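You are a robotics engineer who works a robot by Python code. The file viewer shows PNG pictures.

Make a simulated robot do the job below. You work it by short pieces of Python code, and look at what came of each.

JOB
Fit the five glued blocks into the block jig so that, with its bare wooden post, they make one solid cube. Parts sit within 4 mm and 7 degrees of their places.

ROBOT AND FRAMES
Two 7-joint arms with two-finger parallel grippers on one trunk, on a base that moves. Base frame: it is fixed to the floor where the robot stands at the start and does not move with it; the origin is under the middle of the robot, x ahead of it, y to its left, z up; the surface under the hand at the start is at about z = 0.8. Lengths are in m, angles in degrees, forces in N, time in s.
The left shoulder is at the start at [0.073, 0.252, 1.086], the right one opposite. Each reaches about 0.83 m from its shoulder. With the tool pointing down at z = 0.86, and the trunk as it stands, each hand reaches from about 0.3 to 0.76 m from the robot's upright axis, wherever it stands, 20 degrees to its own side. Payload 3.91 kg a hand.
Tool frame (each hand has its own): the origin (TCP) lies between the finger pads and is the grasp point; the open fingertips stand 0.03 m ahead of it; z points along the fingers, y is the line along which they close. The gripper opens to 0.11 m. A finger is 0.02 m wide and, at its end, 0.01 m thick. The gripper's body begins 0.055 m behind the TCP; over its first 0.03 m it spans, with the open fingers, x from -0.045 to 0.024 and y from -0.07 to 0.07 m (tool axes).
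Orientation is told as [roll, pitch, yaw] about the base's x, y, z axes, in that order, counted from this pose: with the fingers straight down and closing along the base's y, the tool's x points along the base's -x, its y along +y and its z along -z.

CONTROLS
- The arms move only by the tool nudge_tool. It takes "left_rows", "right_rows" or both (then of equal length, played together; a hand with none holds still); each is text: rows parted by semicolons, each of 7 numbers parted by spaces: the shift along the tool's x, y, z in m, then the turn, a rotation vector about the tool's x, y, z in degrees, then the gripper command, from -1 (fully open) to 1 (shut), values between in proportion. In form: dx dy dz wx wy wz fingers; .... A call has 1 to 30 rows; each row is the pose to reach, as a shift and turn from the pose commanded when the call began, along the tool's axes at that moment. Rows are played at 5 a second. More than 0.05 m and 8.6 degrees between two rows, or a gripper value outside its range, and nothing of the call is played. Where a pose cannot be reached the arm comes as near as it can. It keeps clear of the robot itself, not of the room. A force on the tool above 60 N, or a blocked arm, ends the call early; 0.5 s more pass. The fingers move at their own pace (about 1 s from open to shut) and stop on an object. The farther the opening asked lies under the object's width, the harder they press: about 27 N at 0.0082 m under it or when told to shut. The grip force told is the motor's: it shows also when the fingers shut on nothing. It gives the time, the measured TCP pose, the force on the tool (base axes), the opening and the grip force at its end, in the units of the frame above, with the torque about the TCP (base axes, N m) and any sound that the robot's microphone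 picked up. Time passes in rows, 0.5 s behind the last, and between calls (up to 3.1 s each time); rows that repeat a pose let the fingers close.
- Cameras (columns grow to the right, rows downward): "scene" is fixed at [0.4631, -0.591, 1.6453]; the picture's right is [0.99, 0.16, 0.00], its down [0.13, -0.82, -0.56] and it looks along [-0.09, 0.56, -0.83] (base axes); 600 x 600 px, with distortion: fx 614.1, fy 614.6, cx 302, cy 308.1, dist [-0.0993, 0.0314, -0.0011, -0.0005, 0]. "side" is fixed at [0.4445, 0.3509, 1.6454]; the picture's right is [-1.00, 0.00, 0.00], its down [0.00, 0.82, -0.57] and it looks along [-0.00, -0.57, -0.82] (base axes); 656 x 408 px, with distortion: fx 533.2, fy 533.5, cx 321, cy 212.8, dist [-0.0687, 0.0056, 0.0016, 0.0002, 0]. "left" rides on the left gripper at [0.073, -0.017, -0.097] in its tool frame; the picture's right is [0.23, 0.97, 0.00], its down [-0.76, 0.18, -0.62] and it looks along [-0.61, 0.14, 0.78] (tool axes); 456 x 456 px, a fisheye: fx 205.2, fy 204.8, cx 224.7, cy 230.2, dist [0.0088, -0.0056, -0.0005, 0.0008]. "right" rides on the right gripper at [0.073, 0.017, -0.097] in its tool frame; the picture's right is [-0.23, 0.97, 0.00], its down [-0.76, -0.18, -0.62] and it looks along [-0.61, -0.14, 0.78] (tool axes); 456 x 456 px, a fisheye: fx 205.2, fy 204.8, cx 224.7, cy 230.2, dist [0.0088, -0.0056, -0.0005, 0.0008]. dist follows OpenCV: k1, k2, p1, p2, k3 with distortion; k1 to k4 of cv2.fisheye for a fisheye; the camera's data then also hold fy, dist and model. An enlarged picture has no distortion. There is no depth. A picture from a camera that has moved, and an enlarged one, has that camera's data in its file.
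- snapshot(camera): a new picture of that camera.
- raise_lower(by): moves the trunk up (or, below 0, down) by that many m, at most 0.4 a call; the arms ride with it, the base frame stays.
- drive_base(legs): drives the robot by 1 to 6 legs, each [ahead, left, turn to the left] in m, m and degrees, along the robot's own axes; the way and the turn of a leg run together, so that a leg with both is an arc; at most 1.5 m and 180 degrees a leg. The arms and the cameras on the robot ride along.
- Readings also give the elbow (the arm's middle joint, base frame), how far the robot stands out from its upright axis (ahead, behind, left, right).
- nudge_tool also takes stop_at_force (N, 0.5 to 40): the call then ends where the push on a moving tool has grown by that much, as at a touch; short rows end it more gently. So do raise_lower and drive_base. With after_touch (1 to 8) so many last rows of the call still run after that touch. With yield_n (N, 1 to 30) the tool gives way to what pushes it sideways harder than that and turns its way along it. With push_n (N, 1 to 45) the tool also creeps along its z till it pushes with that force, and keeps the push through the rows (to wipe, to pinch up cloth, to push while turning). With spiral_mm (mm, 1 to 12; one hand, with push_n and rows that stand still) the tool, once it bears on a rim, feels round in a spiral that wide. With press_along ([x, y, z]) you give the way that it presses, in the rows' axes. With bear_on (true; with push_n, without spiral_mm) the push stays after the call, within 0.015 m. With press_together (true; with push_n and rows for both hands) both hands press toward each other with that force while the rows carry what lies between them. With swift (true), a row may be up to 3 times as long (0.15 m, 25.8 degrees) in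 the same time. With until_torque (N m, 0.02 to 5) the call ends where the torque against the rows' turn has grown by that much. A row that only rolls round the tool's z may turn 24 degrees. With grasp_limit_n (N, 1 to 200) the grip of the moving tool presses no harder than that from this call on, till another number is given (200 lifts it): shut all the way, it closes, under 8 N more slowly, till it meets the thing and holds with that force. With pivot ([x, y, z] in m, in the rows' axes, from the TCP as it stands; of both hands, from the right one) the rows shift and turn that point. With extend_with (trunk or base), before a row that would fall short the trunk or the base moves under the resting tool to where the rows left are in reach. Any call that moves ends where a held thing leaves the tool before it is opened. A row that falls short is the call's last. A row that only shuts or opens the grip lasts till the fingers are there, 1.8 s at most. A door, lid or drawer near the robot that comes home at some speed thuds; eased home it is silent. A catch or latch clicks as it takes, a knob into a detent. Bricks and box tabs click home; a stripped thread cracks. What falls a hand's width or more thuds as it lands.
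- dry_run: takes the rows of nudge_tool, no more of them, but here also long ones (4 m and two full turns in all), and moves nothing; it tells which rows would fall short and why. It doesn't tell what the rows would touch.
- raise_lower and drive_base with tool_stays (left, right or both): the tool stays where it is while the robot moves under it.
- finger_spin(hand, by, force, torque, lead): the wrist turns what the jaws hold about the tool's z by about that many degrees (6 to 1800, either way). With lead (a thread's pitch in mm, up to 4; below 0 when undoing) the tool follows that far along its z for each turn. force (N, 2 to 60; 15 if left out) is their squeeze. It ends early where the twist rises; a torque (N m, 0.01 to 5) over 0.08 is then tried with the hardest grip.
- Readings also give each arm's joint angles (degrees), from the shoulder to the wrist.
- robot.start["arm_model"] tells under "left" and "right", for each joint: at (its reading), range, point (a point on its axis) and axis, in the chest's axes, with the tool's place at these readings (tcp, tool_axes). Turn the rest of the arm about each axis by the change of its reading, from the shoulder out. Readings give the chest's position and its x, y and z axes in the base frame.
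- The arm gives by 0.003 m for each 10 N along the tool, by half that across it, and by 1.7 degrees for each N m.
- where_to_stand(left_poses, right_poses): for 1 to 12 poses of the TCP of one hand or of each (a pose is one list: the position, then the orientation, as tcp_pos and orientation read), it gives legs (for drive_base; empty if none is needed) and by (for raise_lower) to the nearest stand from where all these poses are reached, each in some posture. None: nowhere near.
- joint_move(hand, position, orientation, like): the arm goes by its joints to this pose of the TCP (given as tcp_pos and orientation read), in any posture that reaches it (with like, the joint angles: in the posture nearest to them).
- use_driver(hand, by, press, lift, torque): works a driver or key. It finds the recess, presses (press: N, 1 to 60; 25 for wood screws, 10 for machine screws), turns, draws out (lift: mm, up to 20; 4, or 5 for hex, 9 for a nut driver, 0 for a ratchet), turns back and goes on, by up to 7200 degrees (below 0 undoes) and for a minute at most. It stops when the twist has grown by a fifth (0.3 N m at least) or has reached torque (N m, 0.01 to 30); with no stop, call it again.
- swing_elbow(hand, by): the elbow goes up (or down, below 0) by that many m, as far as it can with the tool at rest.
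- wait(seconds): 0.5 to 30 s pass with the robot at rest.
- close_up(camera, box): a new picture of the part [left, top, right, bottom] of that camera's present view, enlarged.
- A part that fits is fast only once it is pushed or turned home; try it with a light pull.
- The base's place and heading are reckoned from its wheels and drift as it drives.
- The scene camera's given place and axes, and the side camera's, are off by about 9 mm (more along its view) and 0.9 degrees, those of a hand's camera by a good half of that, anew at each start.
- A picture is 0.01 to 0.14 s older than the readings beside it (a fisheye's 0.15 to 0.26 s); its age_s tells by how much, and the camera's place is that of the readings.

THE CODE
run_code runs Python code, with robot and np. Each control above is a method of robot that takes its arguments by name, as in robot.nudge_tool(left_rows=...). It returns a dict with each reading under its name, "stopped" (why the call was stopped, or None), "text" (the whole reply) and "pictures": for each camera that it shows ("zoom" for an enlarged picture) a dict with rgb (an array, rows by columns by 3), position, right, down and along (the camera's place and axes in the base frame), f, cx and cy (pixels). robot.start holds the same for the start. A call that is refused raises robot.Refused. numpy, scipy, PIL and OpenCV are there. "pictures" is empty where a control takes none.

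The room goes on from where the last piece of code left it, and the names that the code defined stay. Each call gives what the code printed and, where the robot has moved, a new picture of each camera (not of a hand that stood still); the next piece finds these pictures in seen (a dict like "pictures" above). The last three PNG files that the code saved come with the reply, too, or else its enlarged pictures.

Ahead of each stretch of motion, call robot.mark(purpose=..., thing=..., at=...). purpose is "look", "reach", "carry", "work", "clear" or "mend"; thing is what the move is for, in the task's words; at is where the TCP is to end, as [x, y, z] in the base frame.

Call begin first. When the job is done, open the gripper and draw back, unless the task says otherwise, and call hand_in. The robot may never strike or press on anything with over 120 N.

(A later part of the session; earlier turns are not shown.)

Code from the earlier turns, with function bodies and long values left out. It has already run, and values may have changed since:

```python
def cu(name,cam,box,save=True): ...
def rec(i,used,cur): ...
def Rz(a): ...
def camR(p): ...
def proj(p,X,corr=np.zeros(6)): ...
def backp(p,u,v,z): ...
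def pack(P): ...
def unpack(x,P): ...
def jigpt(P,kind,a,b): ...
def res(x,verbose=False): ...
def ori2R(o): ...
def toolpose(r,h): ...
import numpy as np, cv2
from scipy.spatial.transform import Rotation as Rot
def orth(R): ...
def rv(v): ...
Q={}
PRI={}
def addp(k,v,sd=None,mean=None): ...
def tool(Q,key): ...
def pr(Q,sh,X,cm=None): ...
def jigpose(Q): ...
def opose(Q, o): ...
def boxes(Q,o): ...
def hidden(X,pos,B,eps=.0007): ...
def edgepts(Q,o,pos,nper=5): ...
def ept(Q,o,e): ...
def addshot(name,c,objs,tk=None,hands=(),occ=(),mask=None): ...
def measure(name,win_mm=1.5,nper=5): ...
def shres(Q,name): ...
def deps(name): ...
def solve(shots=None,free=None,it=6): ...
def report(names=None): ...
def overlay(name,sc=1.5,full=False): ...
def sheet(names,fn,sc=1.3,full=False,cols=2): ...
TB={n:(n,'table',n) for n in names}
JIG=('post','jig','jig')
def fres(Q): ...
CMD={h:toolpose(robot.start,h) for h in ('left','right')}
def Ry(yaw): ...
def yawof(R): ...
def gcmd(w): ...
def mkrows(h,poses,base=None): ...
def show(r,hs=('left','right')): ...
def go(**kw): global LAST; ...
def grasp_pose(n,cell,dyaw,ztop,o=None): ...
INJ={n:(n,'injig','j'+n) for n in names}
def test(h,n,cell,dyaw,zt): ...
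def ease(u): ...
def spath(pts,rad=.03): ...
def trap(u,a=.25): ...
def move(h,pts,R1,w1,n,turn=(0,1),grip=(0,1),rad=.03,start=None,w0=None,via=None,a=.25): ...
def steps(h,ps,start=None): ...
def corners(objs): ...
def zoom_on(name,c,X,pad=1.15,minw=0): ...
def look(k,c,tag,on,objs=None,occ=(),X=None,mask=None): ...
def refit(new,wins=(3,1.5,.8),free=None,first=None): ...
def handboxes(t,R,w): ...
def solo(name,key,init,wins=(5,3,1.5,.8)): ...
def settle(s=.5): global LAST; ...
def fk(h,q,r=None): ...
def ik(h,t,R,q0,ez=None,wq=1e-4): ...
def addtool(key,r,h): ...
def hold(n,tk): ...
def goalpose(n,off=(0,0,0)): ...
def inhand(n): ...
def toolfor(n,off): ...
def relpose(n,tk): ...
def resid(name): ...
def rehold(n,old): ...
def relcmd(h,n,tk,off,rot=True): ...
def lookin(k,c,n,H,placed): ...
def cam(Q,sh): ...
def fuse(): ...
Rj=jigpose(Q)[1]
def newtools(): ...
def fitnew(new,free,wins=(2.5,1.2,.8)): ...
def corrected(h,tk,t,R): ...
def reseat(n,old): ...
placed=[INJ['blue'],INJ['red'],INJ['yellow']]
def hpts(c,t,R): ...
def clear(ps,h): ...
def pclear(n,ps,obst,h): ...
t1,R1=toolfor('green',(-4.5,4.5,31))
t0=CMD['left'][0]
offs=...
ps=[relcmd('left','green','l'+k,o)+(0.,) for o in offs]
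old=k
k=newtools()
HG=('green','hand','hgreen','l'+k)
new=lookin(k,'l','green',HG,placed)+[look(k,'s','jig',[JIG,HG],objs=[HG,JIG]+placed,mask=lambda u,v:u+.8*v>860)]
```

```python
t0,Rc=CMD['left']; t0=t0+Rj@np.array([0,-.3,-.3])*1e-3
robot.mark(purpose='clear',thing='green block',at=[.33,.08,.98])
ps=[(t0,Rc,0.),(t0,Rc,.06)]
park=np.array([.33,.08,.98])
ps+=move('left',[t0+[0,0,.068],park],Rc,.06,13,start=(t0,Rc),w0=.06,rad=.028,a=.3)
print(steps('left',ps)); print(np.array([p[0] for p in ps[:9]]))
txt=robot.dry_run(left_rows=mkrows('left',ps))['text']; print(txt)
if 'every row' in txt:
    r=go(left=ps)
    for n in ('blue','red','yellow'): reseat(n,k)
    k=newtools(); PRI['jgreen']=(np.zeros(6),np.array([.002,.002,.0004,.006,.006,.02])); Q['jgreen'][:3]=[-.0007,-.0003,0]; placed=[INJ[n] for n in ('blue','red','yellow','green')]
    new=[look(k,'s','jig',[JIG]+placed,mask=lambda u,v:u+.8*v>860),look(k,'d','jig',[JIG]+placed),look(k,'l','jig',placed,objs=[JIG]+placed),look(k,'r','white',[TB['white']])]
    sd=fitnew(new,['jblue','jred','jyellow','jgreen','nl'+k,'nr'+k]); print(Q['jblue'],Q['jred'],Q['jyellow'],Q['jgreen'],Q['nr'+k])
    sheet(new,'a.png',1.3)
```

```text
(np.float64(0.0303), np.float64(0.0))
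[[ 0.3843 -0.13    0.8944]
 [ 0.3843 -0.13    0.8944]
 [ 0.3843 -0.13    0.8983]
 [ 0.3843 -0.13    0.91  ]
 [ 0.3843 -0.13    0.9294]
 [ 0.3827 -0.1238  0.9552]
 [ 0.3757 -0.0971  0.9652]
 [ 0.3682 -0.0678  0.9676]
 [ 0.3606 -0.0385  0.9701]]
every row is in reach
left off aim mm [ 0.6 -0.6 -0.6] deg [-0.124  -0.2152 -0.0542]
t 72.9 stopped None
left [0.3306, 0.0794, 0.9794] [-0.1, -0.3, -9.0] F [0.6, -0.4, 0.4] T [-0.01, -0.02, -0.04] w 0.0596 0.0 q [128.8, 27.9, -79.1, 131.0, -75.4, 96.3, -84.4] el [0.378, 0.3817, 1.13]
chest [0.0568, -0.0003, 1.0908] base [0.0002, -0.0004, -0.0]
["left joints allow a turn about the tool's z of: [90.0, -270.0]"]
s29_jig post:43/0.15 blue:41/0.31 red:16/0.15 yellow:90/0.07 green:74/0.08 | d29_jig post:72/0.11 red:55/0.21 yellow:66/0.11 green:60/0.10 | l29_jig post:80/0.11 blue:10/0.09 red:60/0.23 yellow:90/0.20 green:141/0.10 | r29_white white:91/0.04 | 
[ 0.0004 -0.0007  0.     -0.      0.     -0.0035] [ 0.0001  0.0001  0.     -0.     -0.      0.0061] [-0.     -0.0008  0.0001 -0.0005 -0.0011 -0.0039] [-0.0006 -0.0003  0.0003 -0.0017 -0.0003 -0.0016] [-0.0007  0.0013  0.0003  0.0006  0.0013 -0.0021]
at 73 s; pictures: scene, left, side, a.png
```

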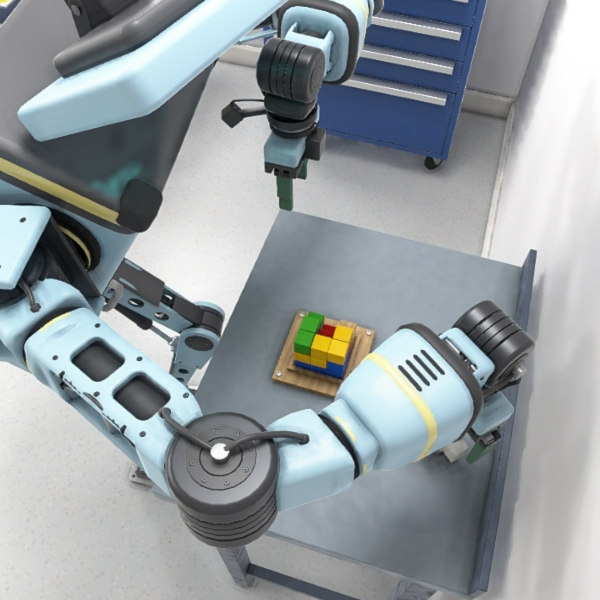

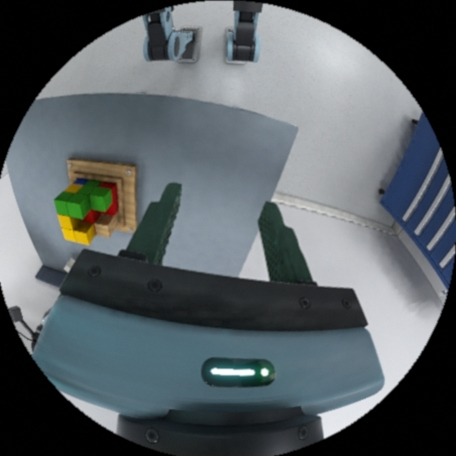

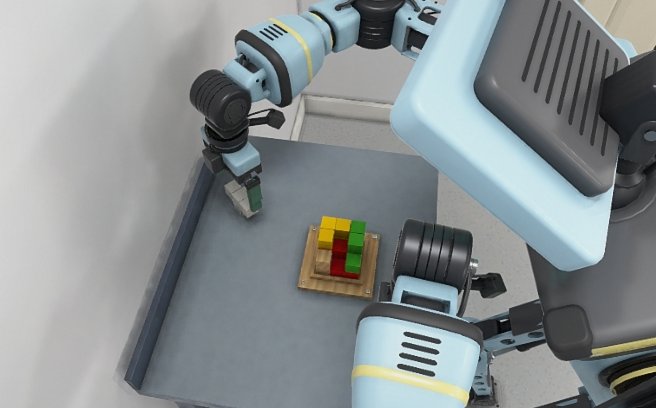

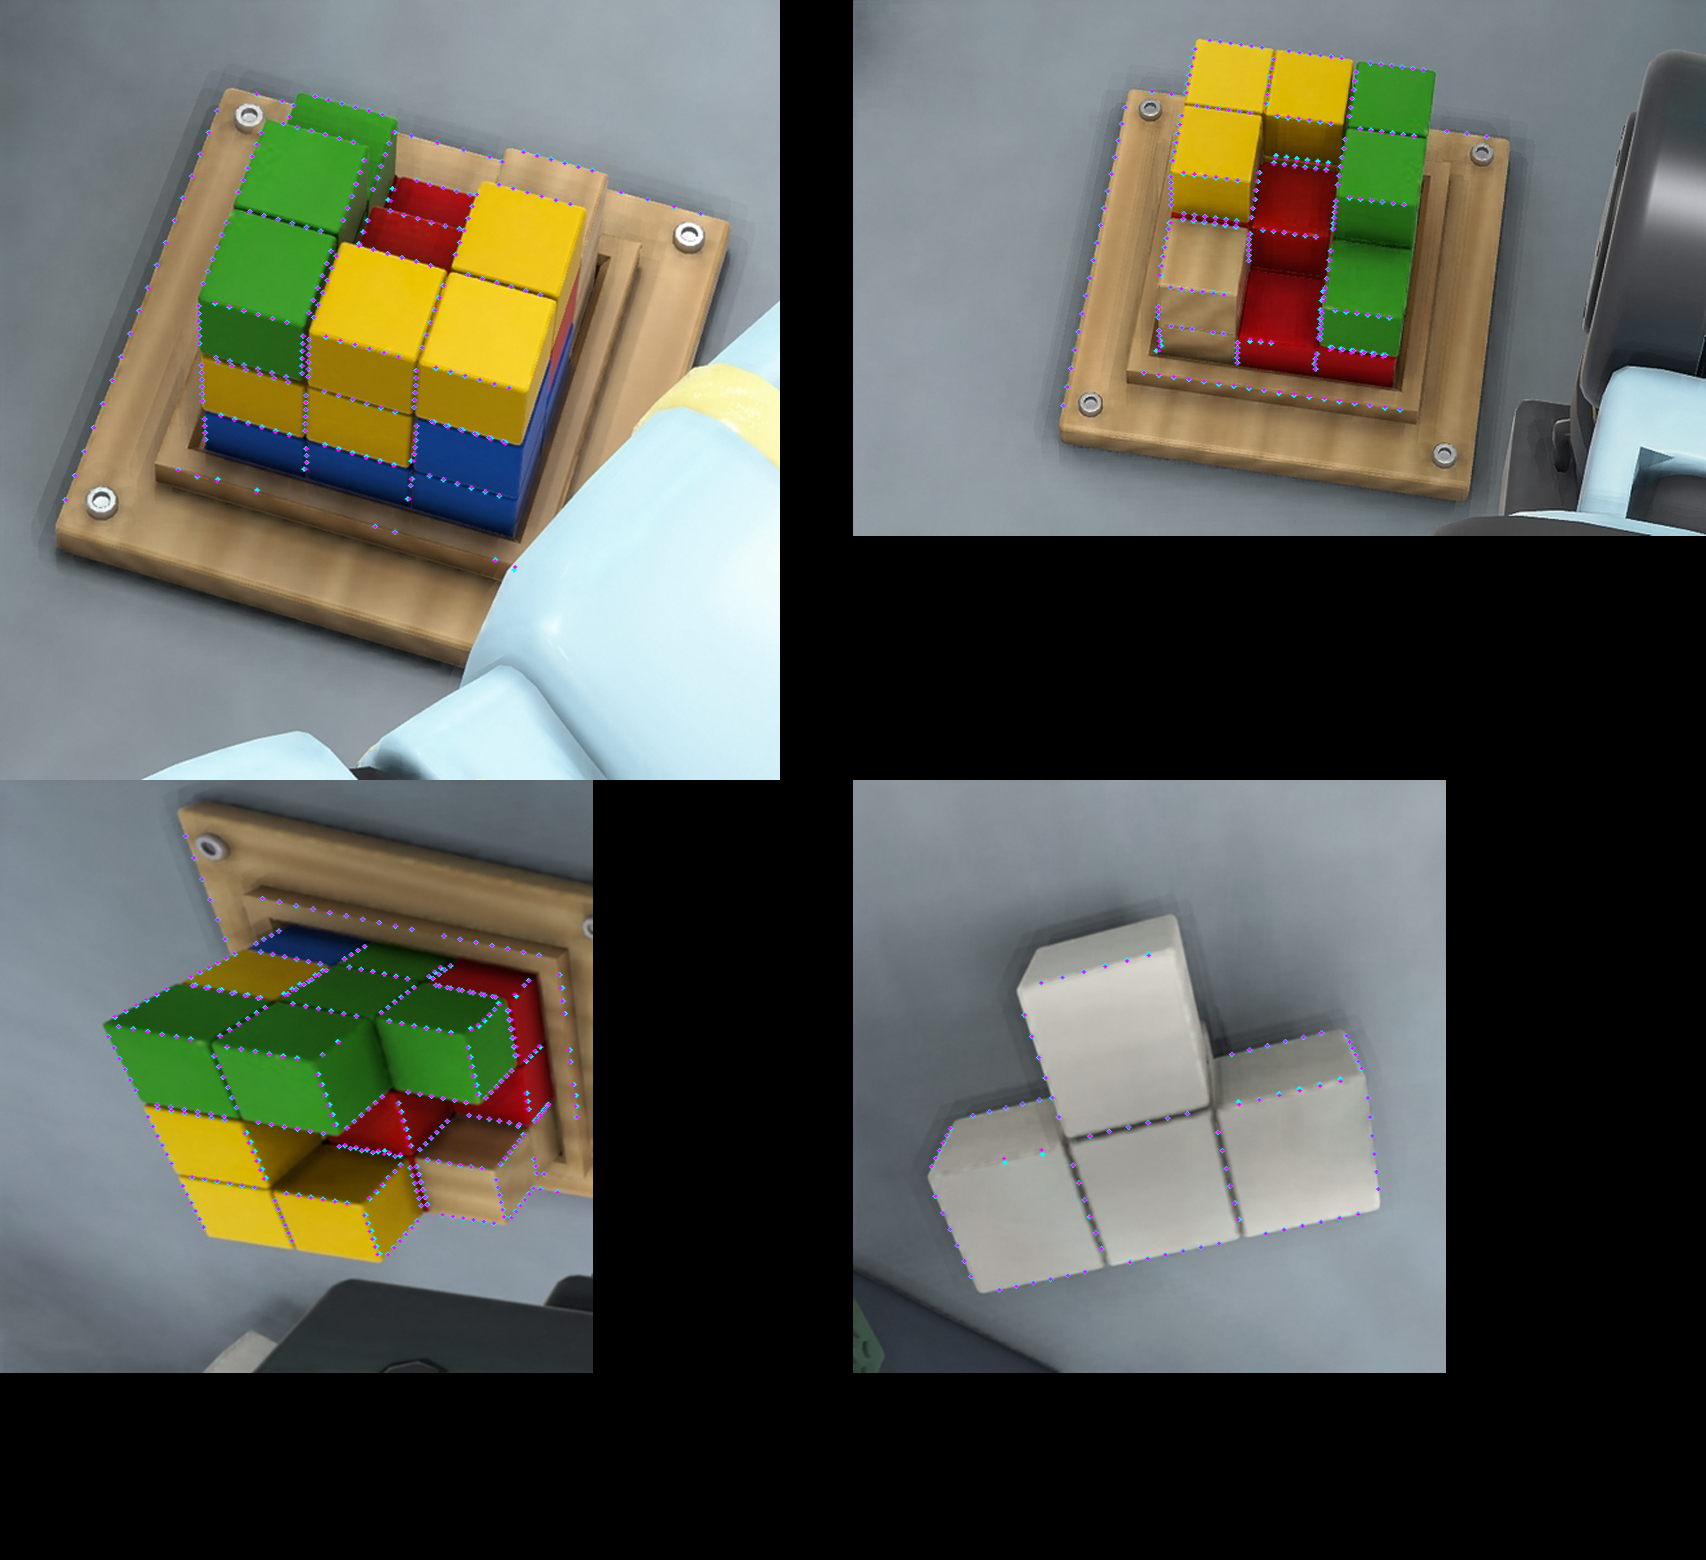

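```python
sd=solve(it=2)
twh,Rwh=grasp_pose('white',(0,0),0,.06); tc,Rc=corrected('right','r'+k,twh,Rwh); print(tc-twh)
robot.mark(purpose='reach',thing='white block',at=twh.tolist())
r=go(right=move('right',[tc],Rc,.092,6))
k=newtools()
new=[look(k,'r','white',[TB['white']])]
sd=fitnew(new,['nr'+k]); t,R=tool(Q,'r'+k); print('off grasp',R.T@(t-twh)*1e3,yawof(R)-yawof(Rwh))
sheet(new,'a.png',1.5)
```

```text
[ 0.0002 -0.0002  0.0005]
right off aim mm [ 0.5211  0.6973 -0.4225] deg [-0.0642  0.003  -0.0783]
t 74.6 stopped None
right [0.5962, -0.2383, 0.8575] [-0.2, 0.2, 38.5] F [-0.1, -0.4, -0.3] T [-0.02, 0.01, 0.01] w 0.0918 0.1 q [123.6, 37.1, -99.6, 81.9, 92.8, -82.4, 6.0] el [0.3557, -0.4286, 1.0881]
chest [0.0568, -0.0002, 1.0908] base [0.0002, -0.0004, -0.0]
["right joints allow a turn about the tool's z of: [160.0, -170.0]"]
r30_white white:91/0.03 | 
off grasp [-0.1007  0.2752 -0.2466] -0.005128761474459509
at 75 s; pictures: scene, right, side, a.png
```

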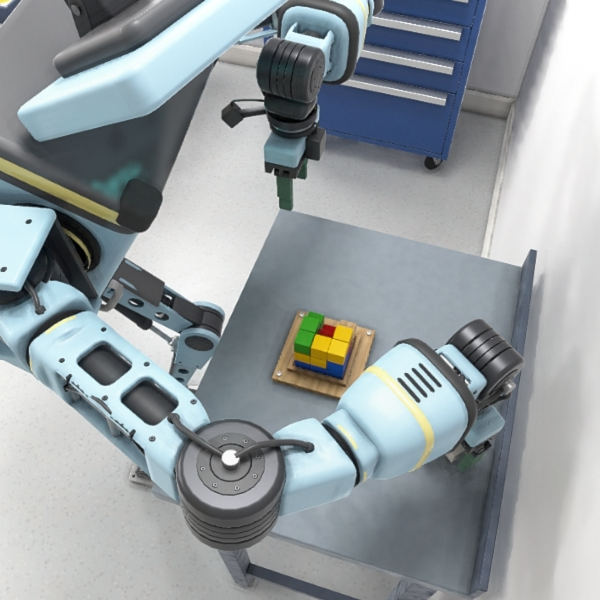

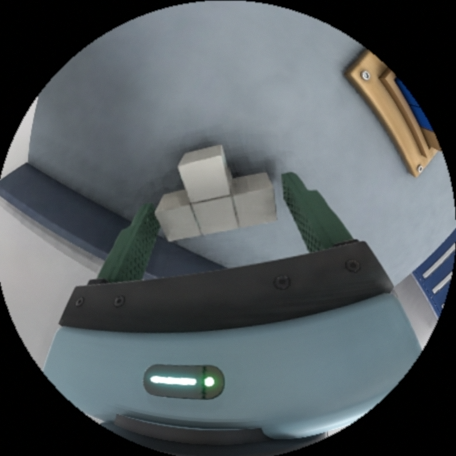

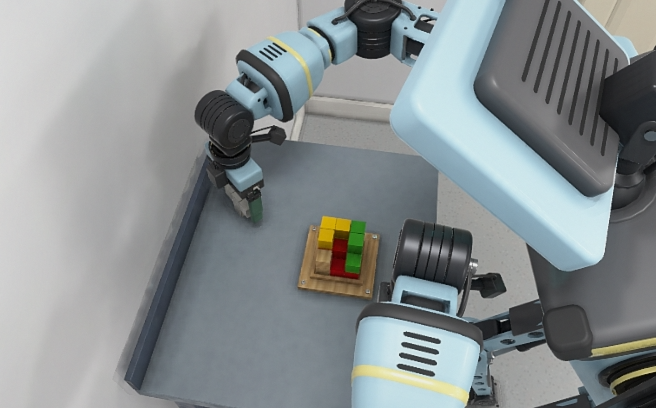

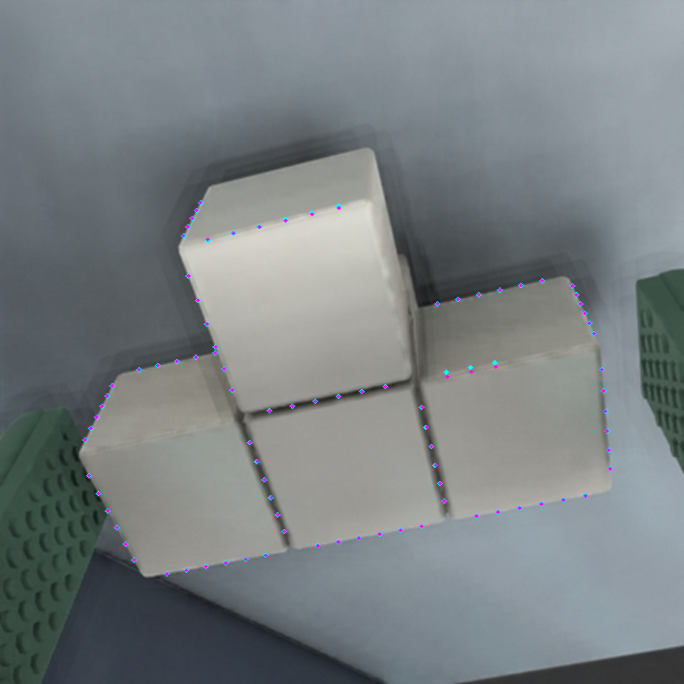

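```python
t0,Rc=CMD['right']
r=go(right=[(t0,Rc,0.)])
k=newtools(); hold('white','r'+k); HW=('white','hand','hwhite','r'+k)
new=[look(k,'r','white',[HW])]
sd=fitnew(new,['hwhite']); print(Q['hwhite'],inhand('white')); t,R=opose(Q,HW); print(t,Rot.from_matrix(R).as_euler('xyz',degrees=True),Q['white'],Q['zt'])
t1,R1=toolfor('white',(-.3,4.5,30)); t0=CMD['right'][0]
ps=move('right',[t0+[0,0,.05],np.array([.53,-.18,.965]),np.r_[t1[:2]+[.001,.006],.972],t1],R1,0.,19,turn=(.12,.75),rad=.03,a=.3); print(steps('right',ps),t1,yawof(R1))
print(pclear('white',ps,[JIG]+placed,'right'),clear(ps,'right'))
txt=robot.dry_run(right_rows=mkrows('right',ps))['text']; print(txt)
sheet(new,'a.png',1.5)
```

```text
right off aim mm [ 0.4211  0.7973 -0.5225] deg [-0.0642  0.003  -0.0783]
t 75.6 stopped None
right [0.5961, -0.2382, 0.8574] [-0.2, 0.2, 38.5] F [-0.4, -0.8, -0.3] T [0.0, 0.0, 0.0] w 0.0739 26.9 q [123.5, 37.1, -99.6, 81.9, 92.8, -82.5, 6.0] el [0.3557, -0.4286, 1.0881]
chest [0.0568, -0.0002, 1.0908] base [0.0002, -0.0004, -0.0]
["right joints allow a turn about the tool's z of: [160.0, -170.0]"]
r31_white white:76/0.03 | 
[ 0.0001 -0.      0.0003 -0.0008 -0.0009 -0.0009] (array([0.0007, 0.0002, 0.0603]), array([[-1.    ,  0.0013,  0.0044],
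       [ 0.0013,  1.    , -0.0042],
       [-0.0044, -0.0042, -1.    ]]))
[ 0.5947 -0.2395  0.7972] [ 0.0235 -0.0306 38.6043] [ 0.5954 -0.2388 38.5231] [0.7974]
(np.float64(0.025), np.float64(4.16)) [ 0.4158 -0.0924  0.9246] 80.92303782291593
[100.3 100.9 102.6 105.8 109.3 104.2  86.9  73.5  62.6  53.2  36.3  25.7  25.1  25.9  17.6   7.8   6.4   5.6   5.3] 0.051
every row is in reach
at 76 s; pictures: scene, right, side, a.png
```

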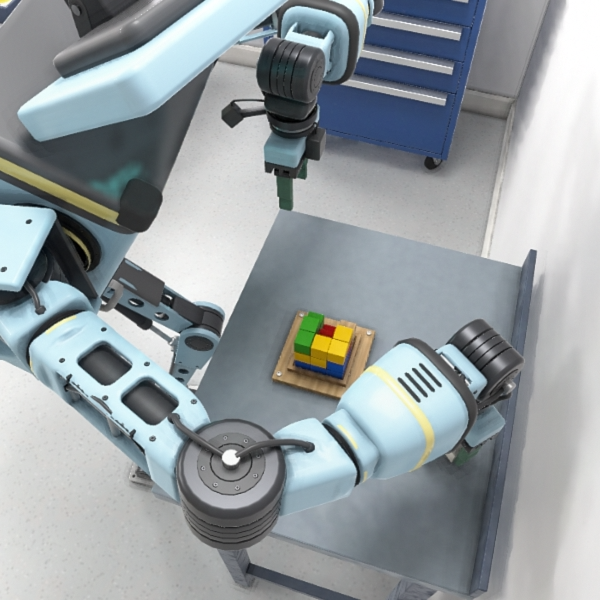

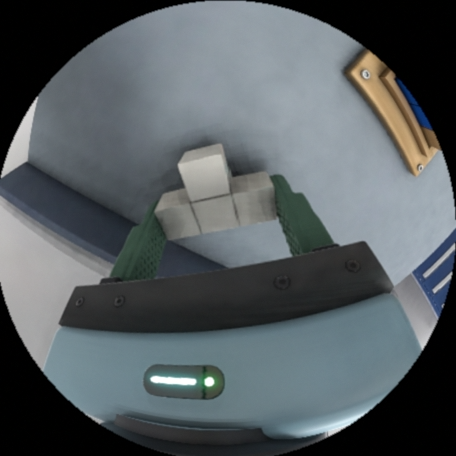

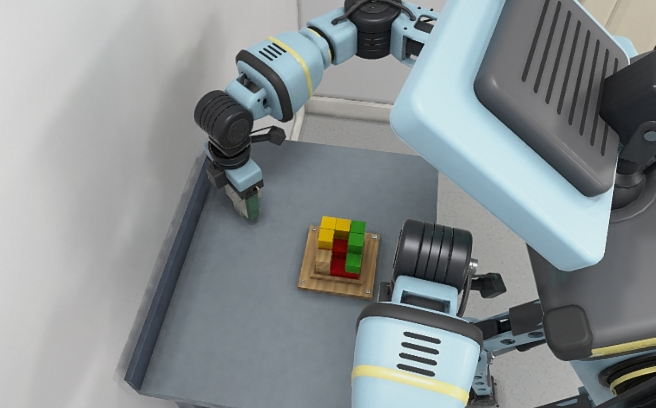

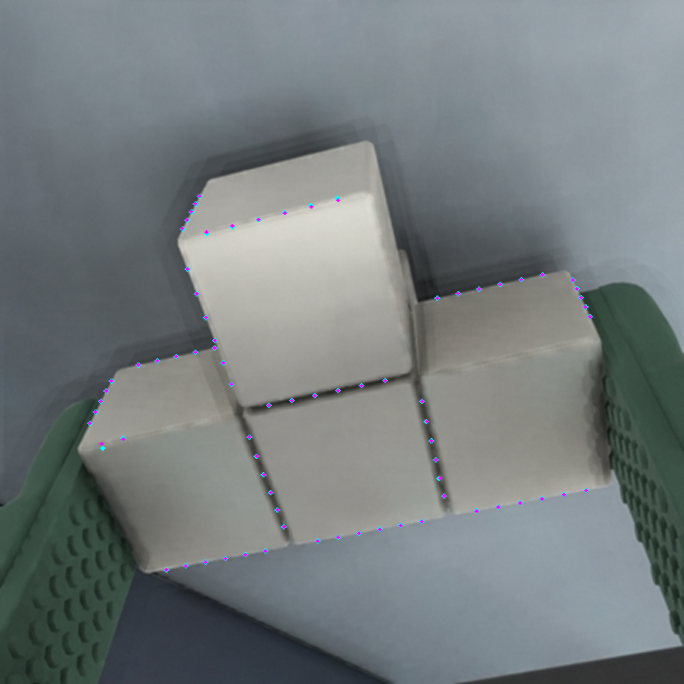

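```python
robot.mark(purpose='carry',thing='white block',at=toolfor('white',(-.3,.2,0))[0].tolist())
r=go(right=ps)
old=k; k=newtools(); rehold('white',old); HW=('white','hand','hwhite','r'+k)
new=lookin(k,'r','white',HW,placed)+[look(k,'l','jig',placed+[HW],objs=[HW,JIG]+placed),look(k,'d','jig',[JIG,HW],objs=[HW,JIG]+placed)]
sd=fitnew(new,['hwhite','nr'+k,'nl'+k]); print(relpose('white','r'+k),Q['hwhite'],(tool(Q,'r'+k)[0]-CMD['right'][0])*1e3)
sheet(new,'a.png',1.5)
```

```text
right off aim mm [ 0.0952 -0.1086 -0.7141] deg [-0.1394  0.0666 -0.2233]
t 79.7 stopped None
right [0.4159, -0.0925, 0.9239] [-0.2, 0.4, 80.7] F [0.5, -0.5, -0.4] T [0.01, -0.01, 0.03] w 0.0739 26.6 q [132.2, 30.6, -95.2, 118.8, 98.2, -86.3, 6.9] el [0.3708, -0.3978, 1.1308]
chest [0.0569, -0.0004, 1.0877] base [0.0002, -0.0004, -0.0]
["right joints allow a turn about the tool's z of: [180.0, -180.0]"]
r32_white white:75/0.06 post:15/0.00 red:3/0.00 yellow:30/0.13 green:26/0.16 | r32_jig white:51/0.10 post:44/0.11 red:2/0.12 yellow:35/0.18 green:34/0.09 | l32_jig white:68/0.22 post:72/0.15 blue:11/0.00 red:38/0.36 yellow:18/0.24 green:110/0.13 | d32_jig white:67/0.27 post:54/0.20 red:24/0.34 green:18/0.10 | 
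(array([-0.8394,  4.7315, 30.4225]), array([-0.0014,  0.0317, -0.1873])) [ 0.     -0.0001  0.0006 -0.0025 -0.0021 -0.0033] [-0.5516  0.2667  0.6419]
at 80 s; pictures: scene, right, side, a.png
```

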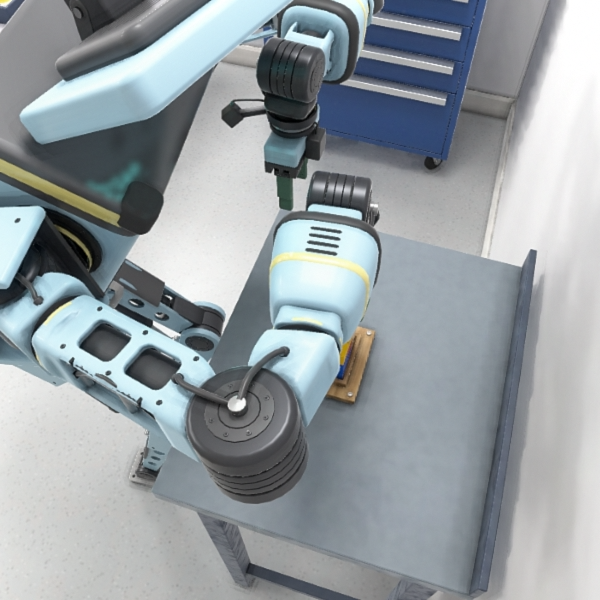

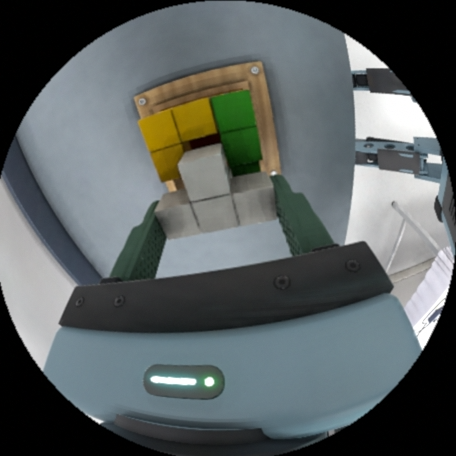

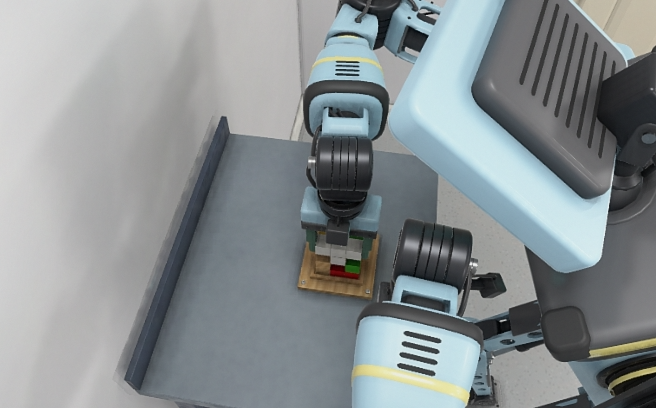

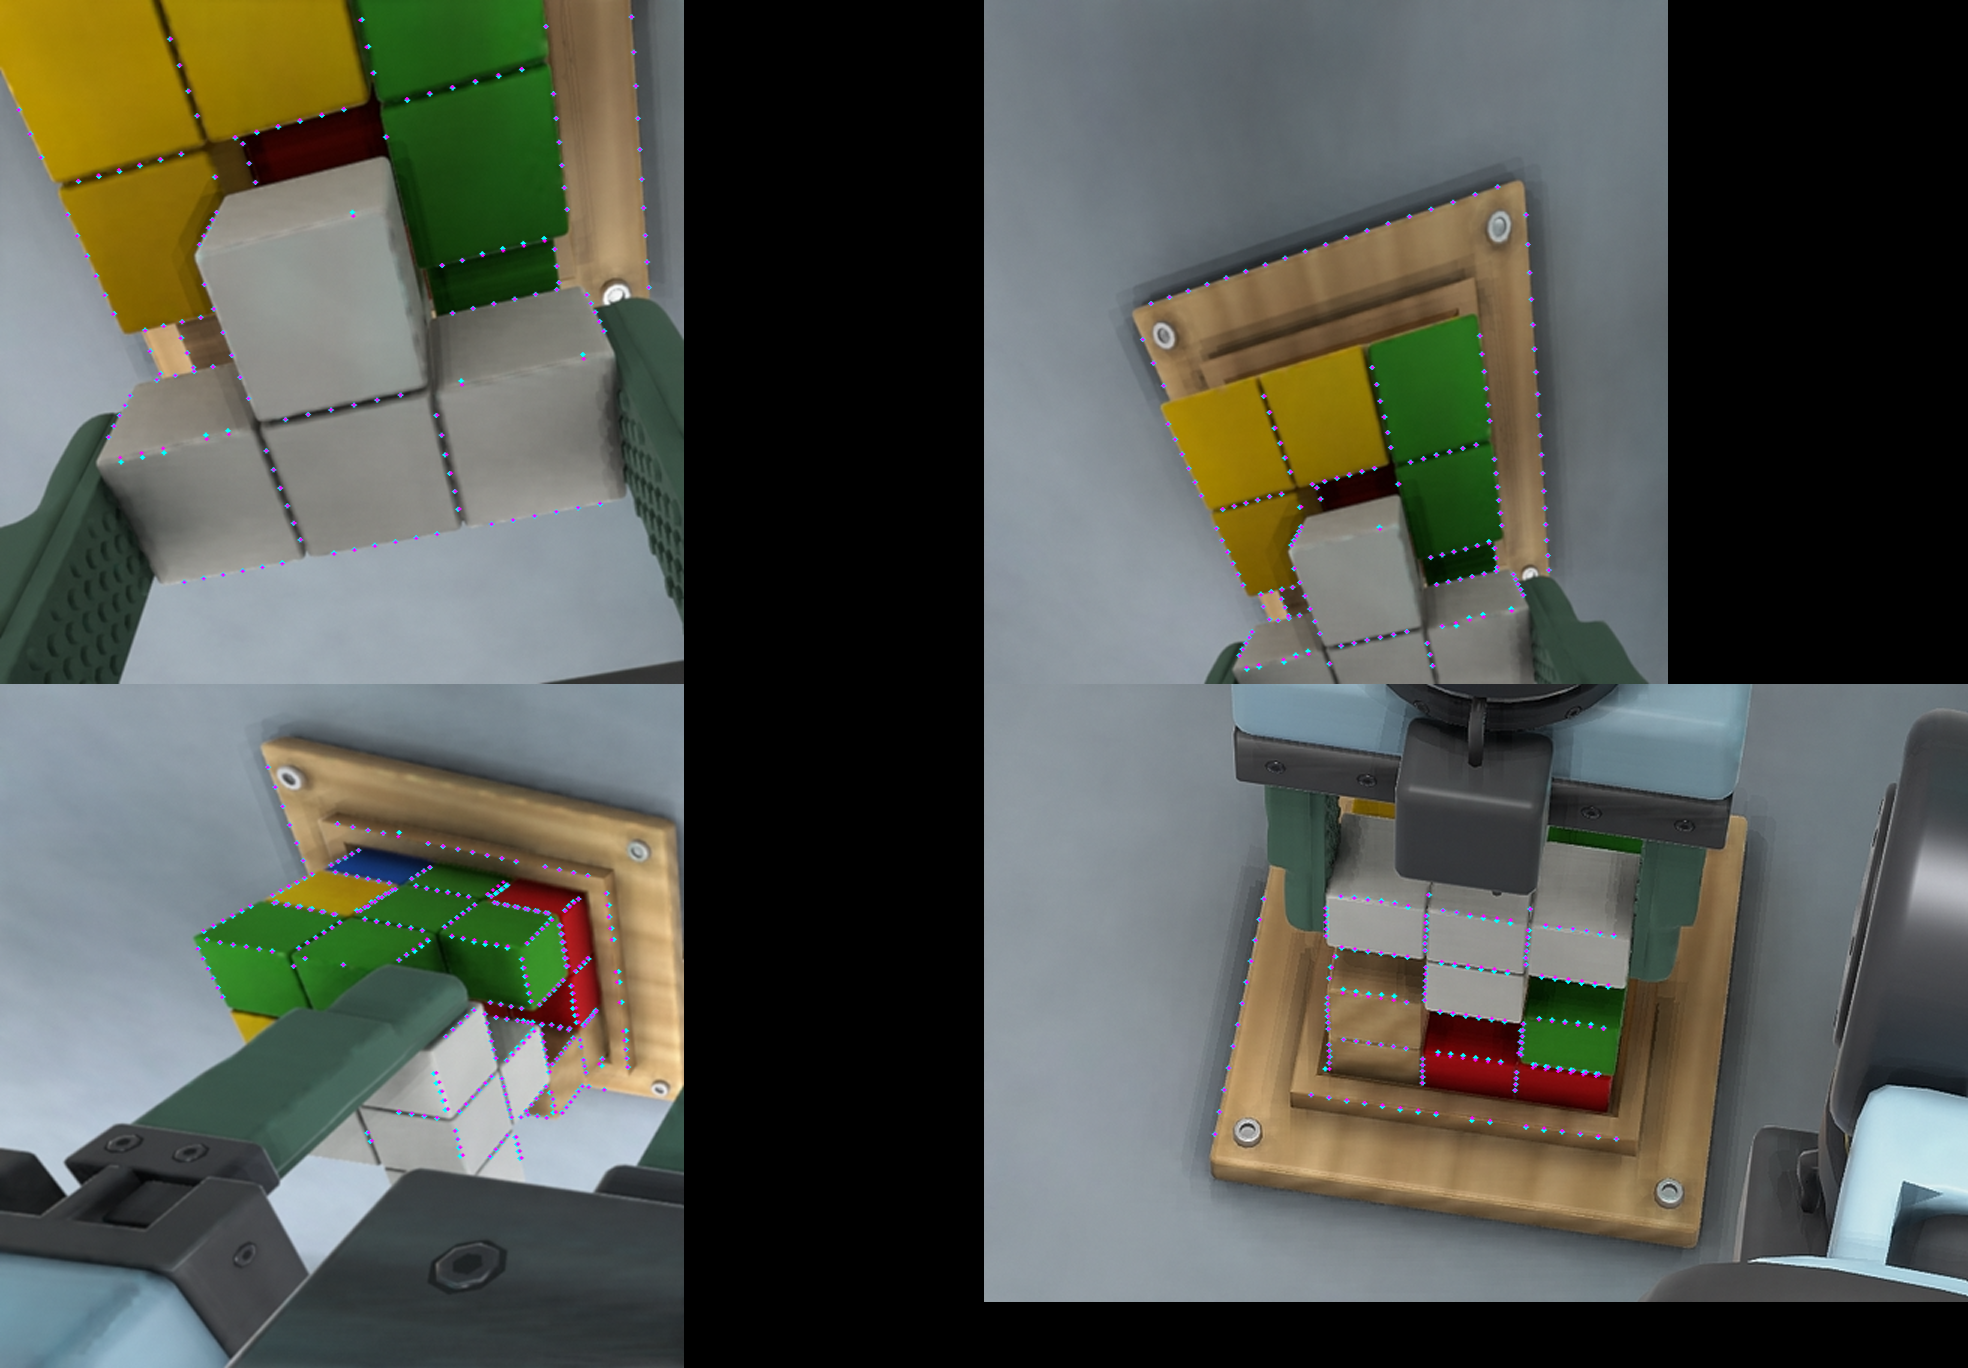

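```python
offs=[(-.6,4.4,29.8),(-.4,3.8,28.5),(-.3,3.2,27.2),(-.3,2.9,26.5),(-.3,2.9,26.4)]
ps=[relcmd('right','white','r'+k,o)+(0.,) for o in offs]
r=go(right=ps,stop_at_force=5)
old=k; k=newtools(); rehold('white',old); HW=('white','hand','hwhite','r'+k)
new=lookin(k,'r','white',HW,placed)+[look(k,'d','jig',[JIG,HW],objs=[HW,JIG]+placed)]
sd=fitnew(new,['hwhite','nr'+k,'jgreen','jyellow']); print(relpose('white','r'+k),Q['hwhite'],(tool(Q,'r'+k)[0]-CMD['right'][0])*1e3,Q['jgreen'],Q['jyellow'])
sheet(new,'a.png',1.4)
```

```text
right off aim mm [-1.3147  0.581  -0.3915] deg [-0.1517 -0.0016  0.0899]
t 80.9 stopped None
right [0.4147, -0.0937, 0.9202] [-0.3, 0.4, 81.2] F [0.1, 0.3, -0.5] T [0.02, -0.03, 0.0] w 0.0739 27.5 q [131.9, 31.0, -95.4, 119.0, 97.7, -86.2, 6.2] el [0.3728, -0.3985, 1.1284]
chest [0.0569, -0.0003, 1.0877] base [0.0002, -0.0004, -0.0]
["right joints allow a turn about the tool's z of: [180.0, -170.0]"]
r33_white white:84/0.09 post:12/0.00 red:2/0.03 yellow:27/0.09 green:32/0.13 | r33_jig white:55/0.09 post:41/0.10 red:2/0.11 yellow:35/0.10 green:40/0.10 | d33_jig white:63/0.09 post:53/0.19 red:24/0.44 green:18/0.10 | 
(array([-0.1747,  2.9069, 27.1305]), array([ 0.0863, -0.0911,  0.2462])) [ 0.0001 -0.0001  0.0004 -0.0014 -0.0019 -0.0022] [-0.5177  0.2491  1.2557] [-0.0006 -0.0003  0.0001 -0.001  -0.0004 -0.0012] [ 0.     -0.0009 -0.0001 -0.0025 -0.0012 -0.0035]
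at 81 s; pictures: scene, side, a.png
```

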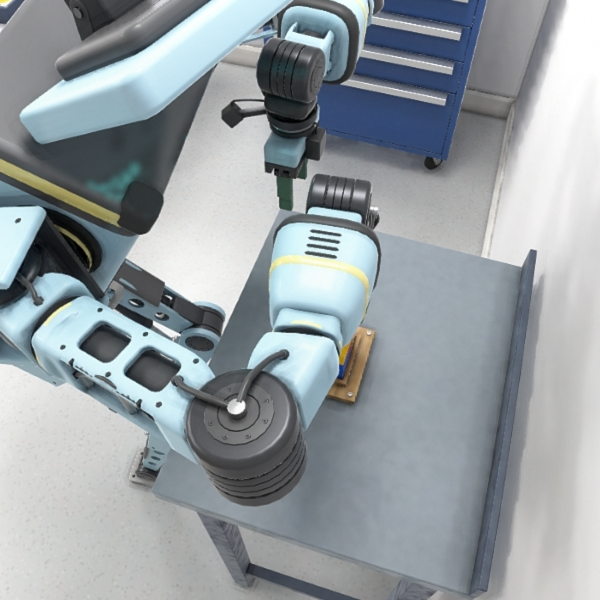

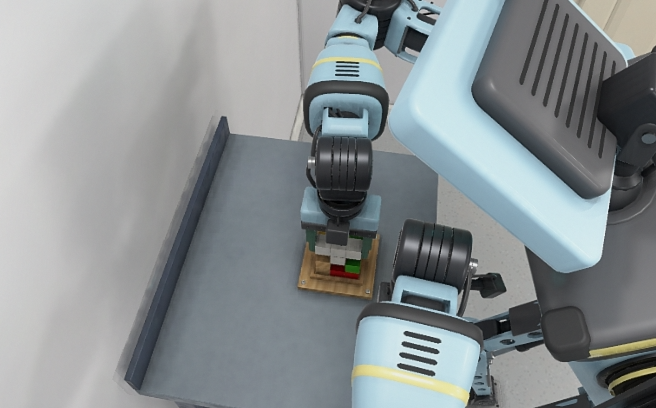

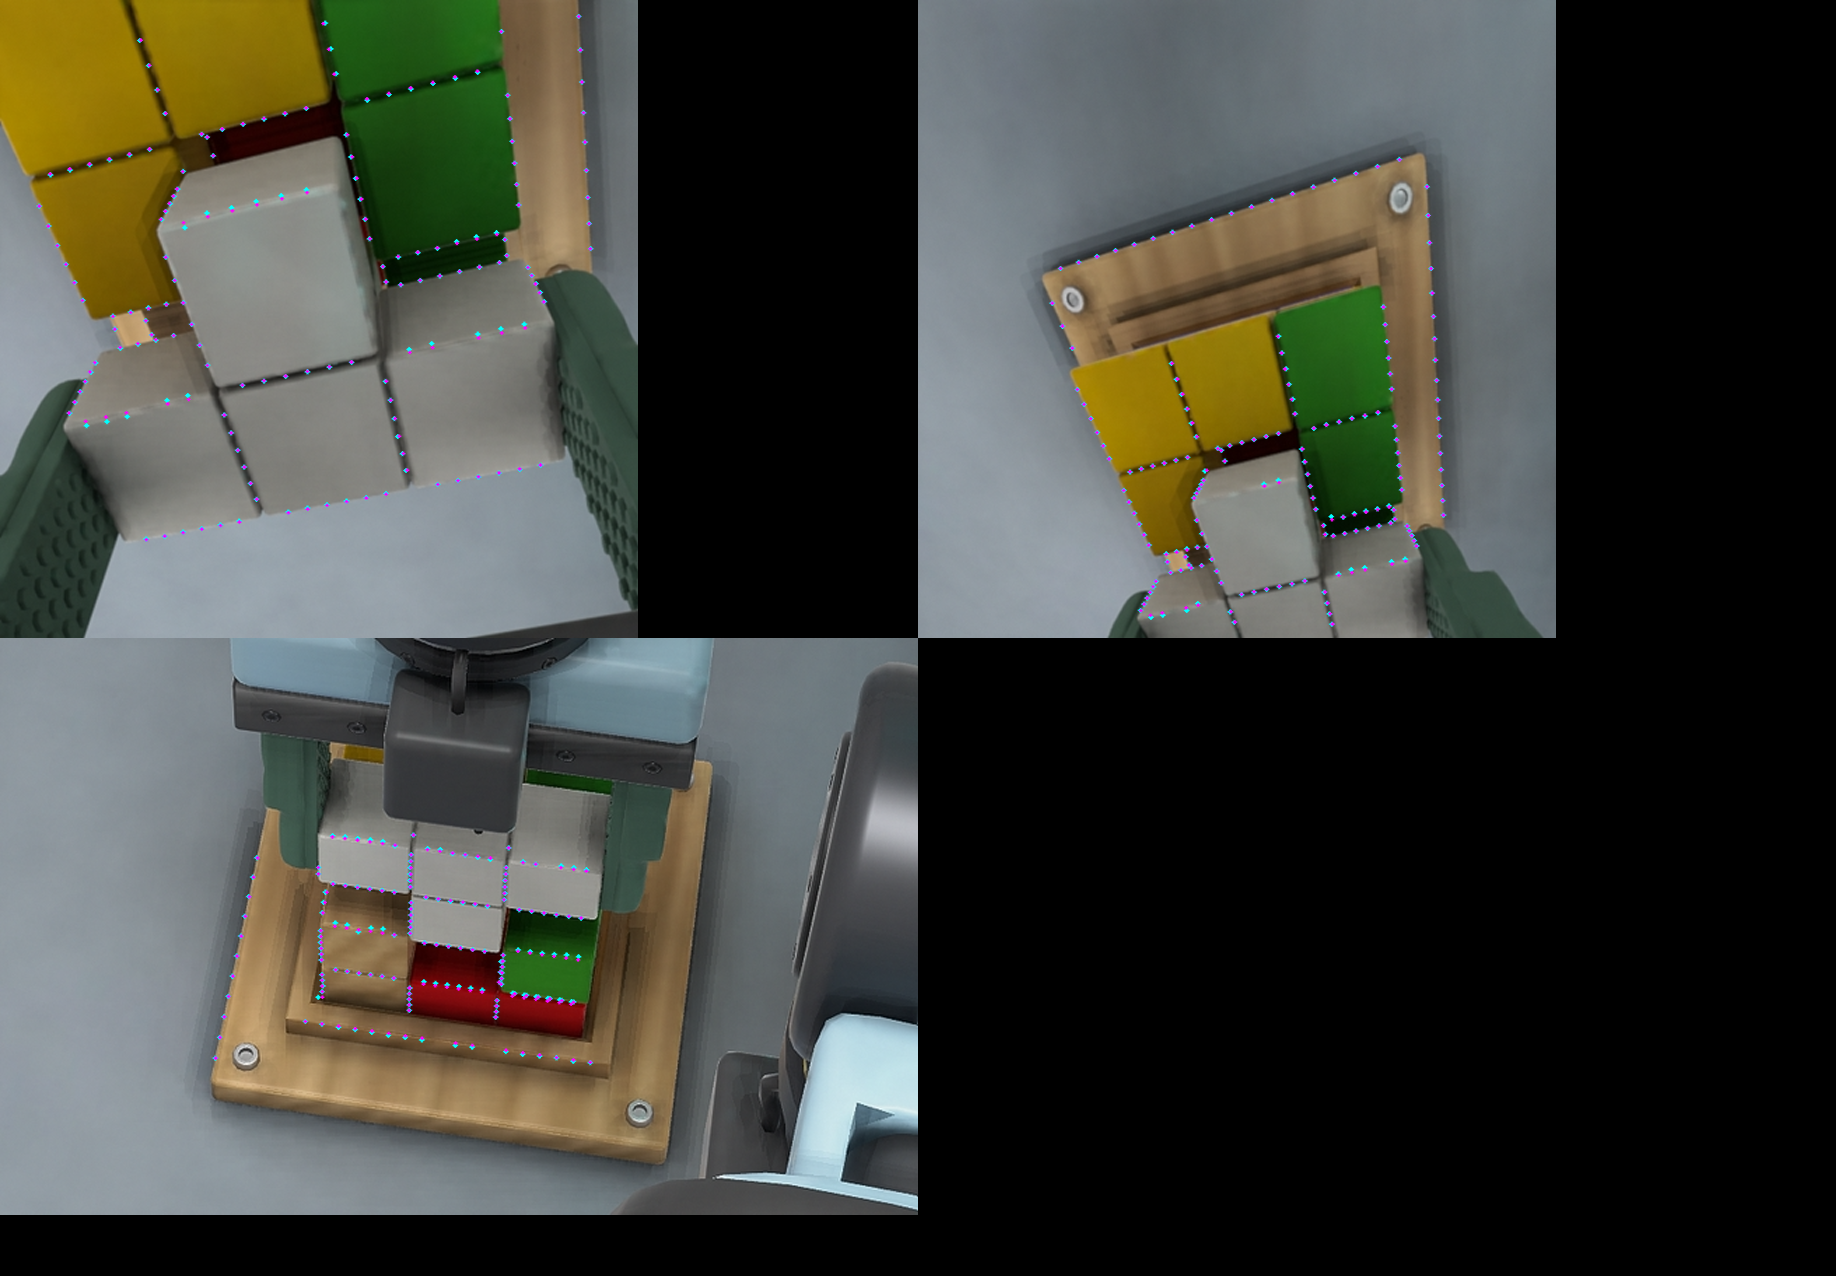

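```python
offs=[(-.3,2.8,26),(-.33,2.6,23.5),(-.33,2.3,20),(-.33,1.9,16),(-.33,1.5,12),(-.33,1.1,8.2),(-.3,.8,4.8),(-.3,.55,2.3),(-.3,.45,1.),(-.3,.45,.8)]
ps=[relcmd('right','white','r'+k,o)+(0.,) for o in offs]
r=go(right=ps,stop_at_force=5)
old=k; k=newtools(); rehold('white',old); HW=('white','hand','hwhite','r'+k)
new=lookin(k,'r','white',HW,placed)+[look(k,'d','jig',[JIG,HW],objs=[HW,JIG]+placed),look(k,'l','jig',placed+[HW],objs=[HW,JIG]+placed)]
sd=fitnew(new,['hwhite','nr'+k,'nl'+k]); print(relpose('white','r'+k),Q['hwhite'],(tool(Q,'r'+k)[0]-CMD['right'][0])*1e3)
sheet(new,'a.png',1.4)
```

```text
right off aim mm [-0.3196 -0.5871  1.0401] deg [-0.0806 -0.1047  0.3362]
t 83.1 stopped None
right [0.4153, -0.0972, 0.8953] [-0.3, 0.4, 81.2] F [0.3, 0.5, 0.2] T [0.04, -0.02, 0.02] w 0.0739 26.7 q [129.1, 31.3, -97.2, 119.7, 93.9, -84.4, 6.7] el [0.3744, -0.4019, 1.1139]
chest [0.0568, -0.0003, 1.0878] base [0.0002, -0.0004, -0.0]
["right joints allow a turn about the tool's z of: [160.0, -170.0]"]
r34_white white:60/0.05 post:9/0.00 yellow:36/0.07 green:32/0.08 | r34_jig white:52/0.10 post:38/0.11 yellow:42/0.10 green:36/0.08 | d34_jig white:60/0.19 post:48/0.10 red:20/0.29 green:12/0.10 | l34_jig white:81/0.11 post:65/0.13 blue:11/0.00 red:34/0.51 yellow:18/0.25 green:80/0.10 | 
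(array([-0.5175,  0.3914,  0.3381]), array([ 0.0461, -0.0036,  0.1842])) [ 0.0001 -0.0002  0.0005 -0.0018 -0.0017 -0.0007] [-0.7947  0.1742  0.8439]
at 83 s; pictures: scene, right, side, a.png
```

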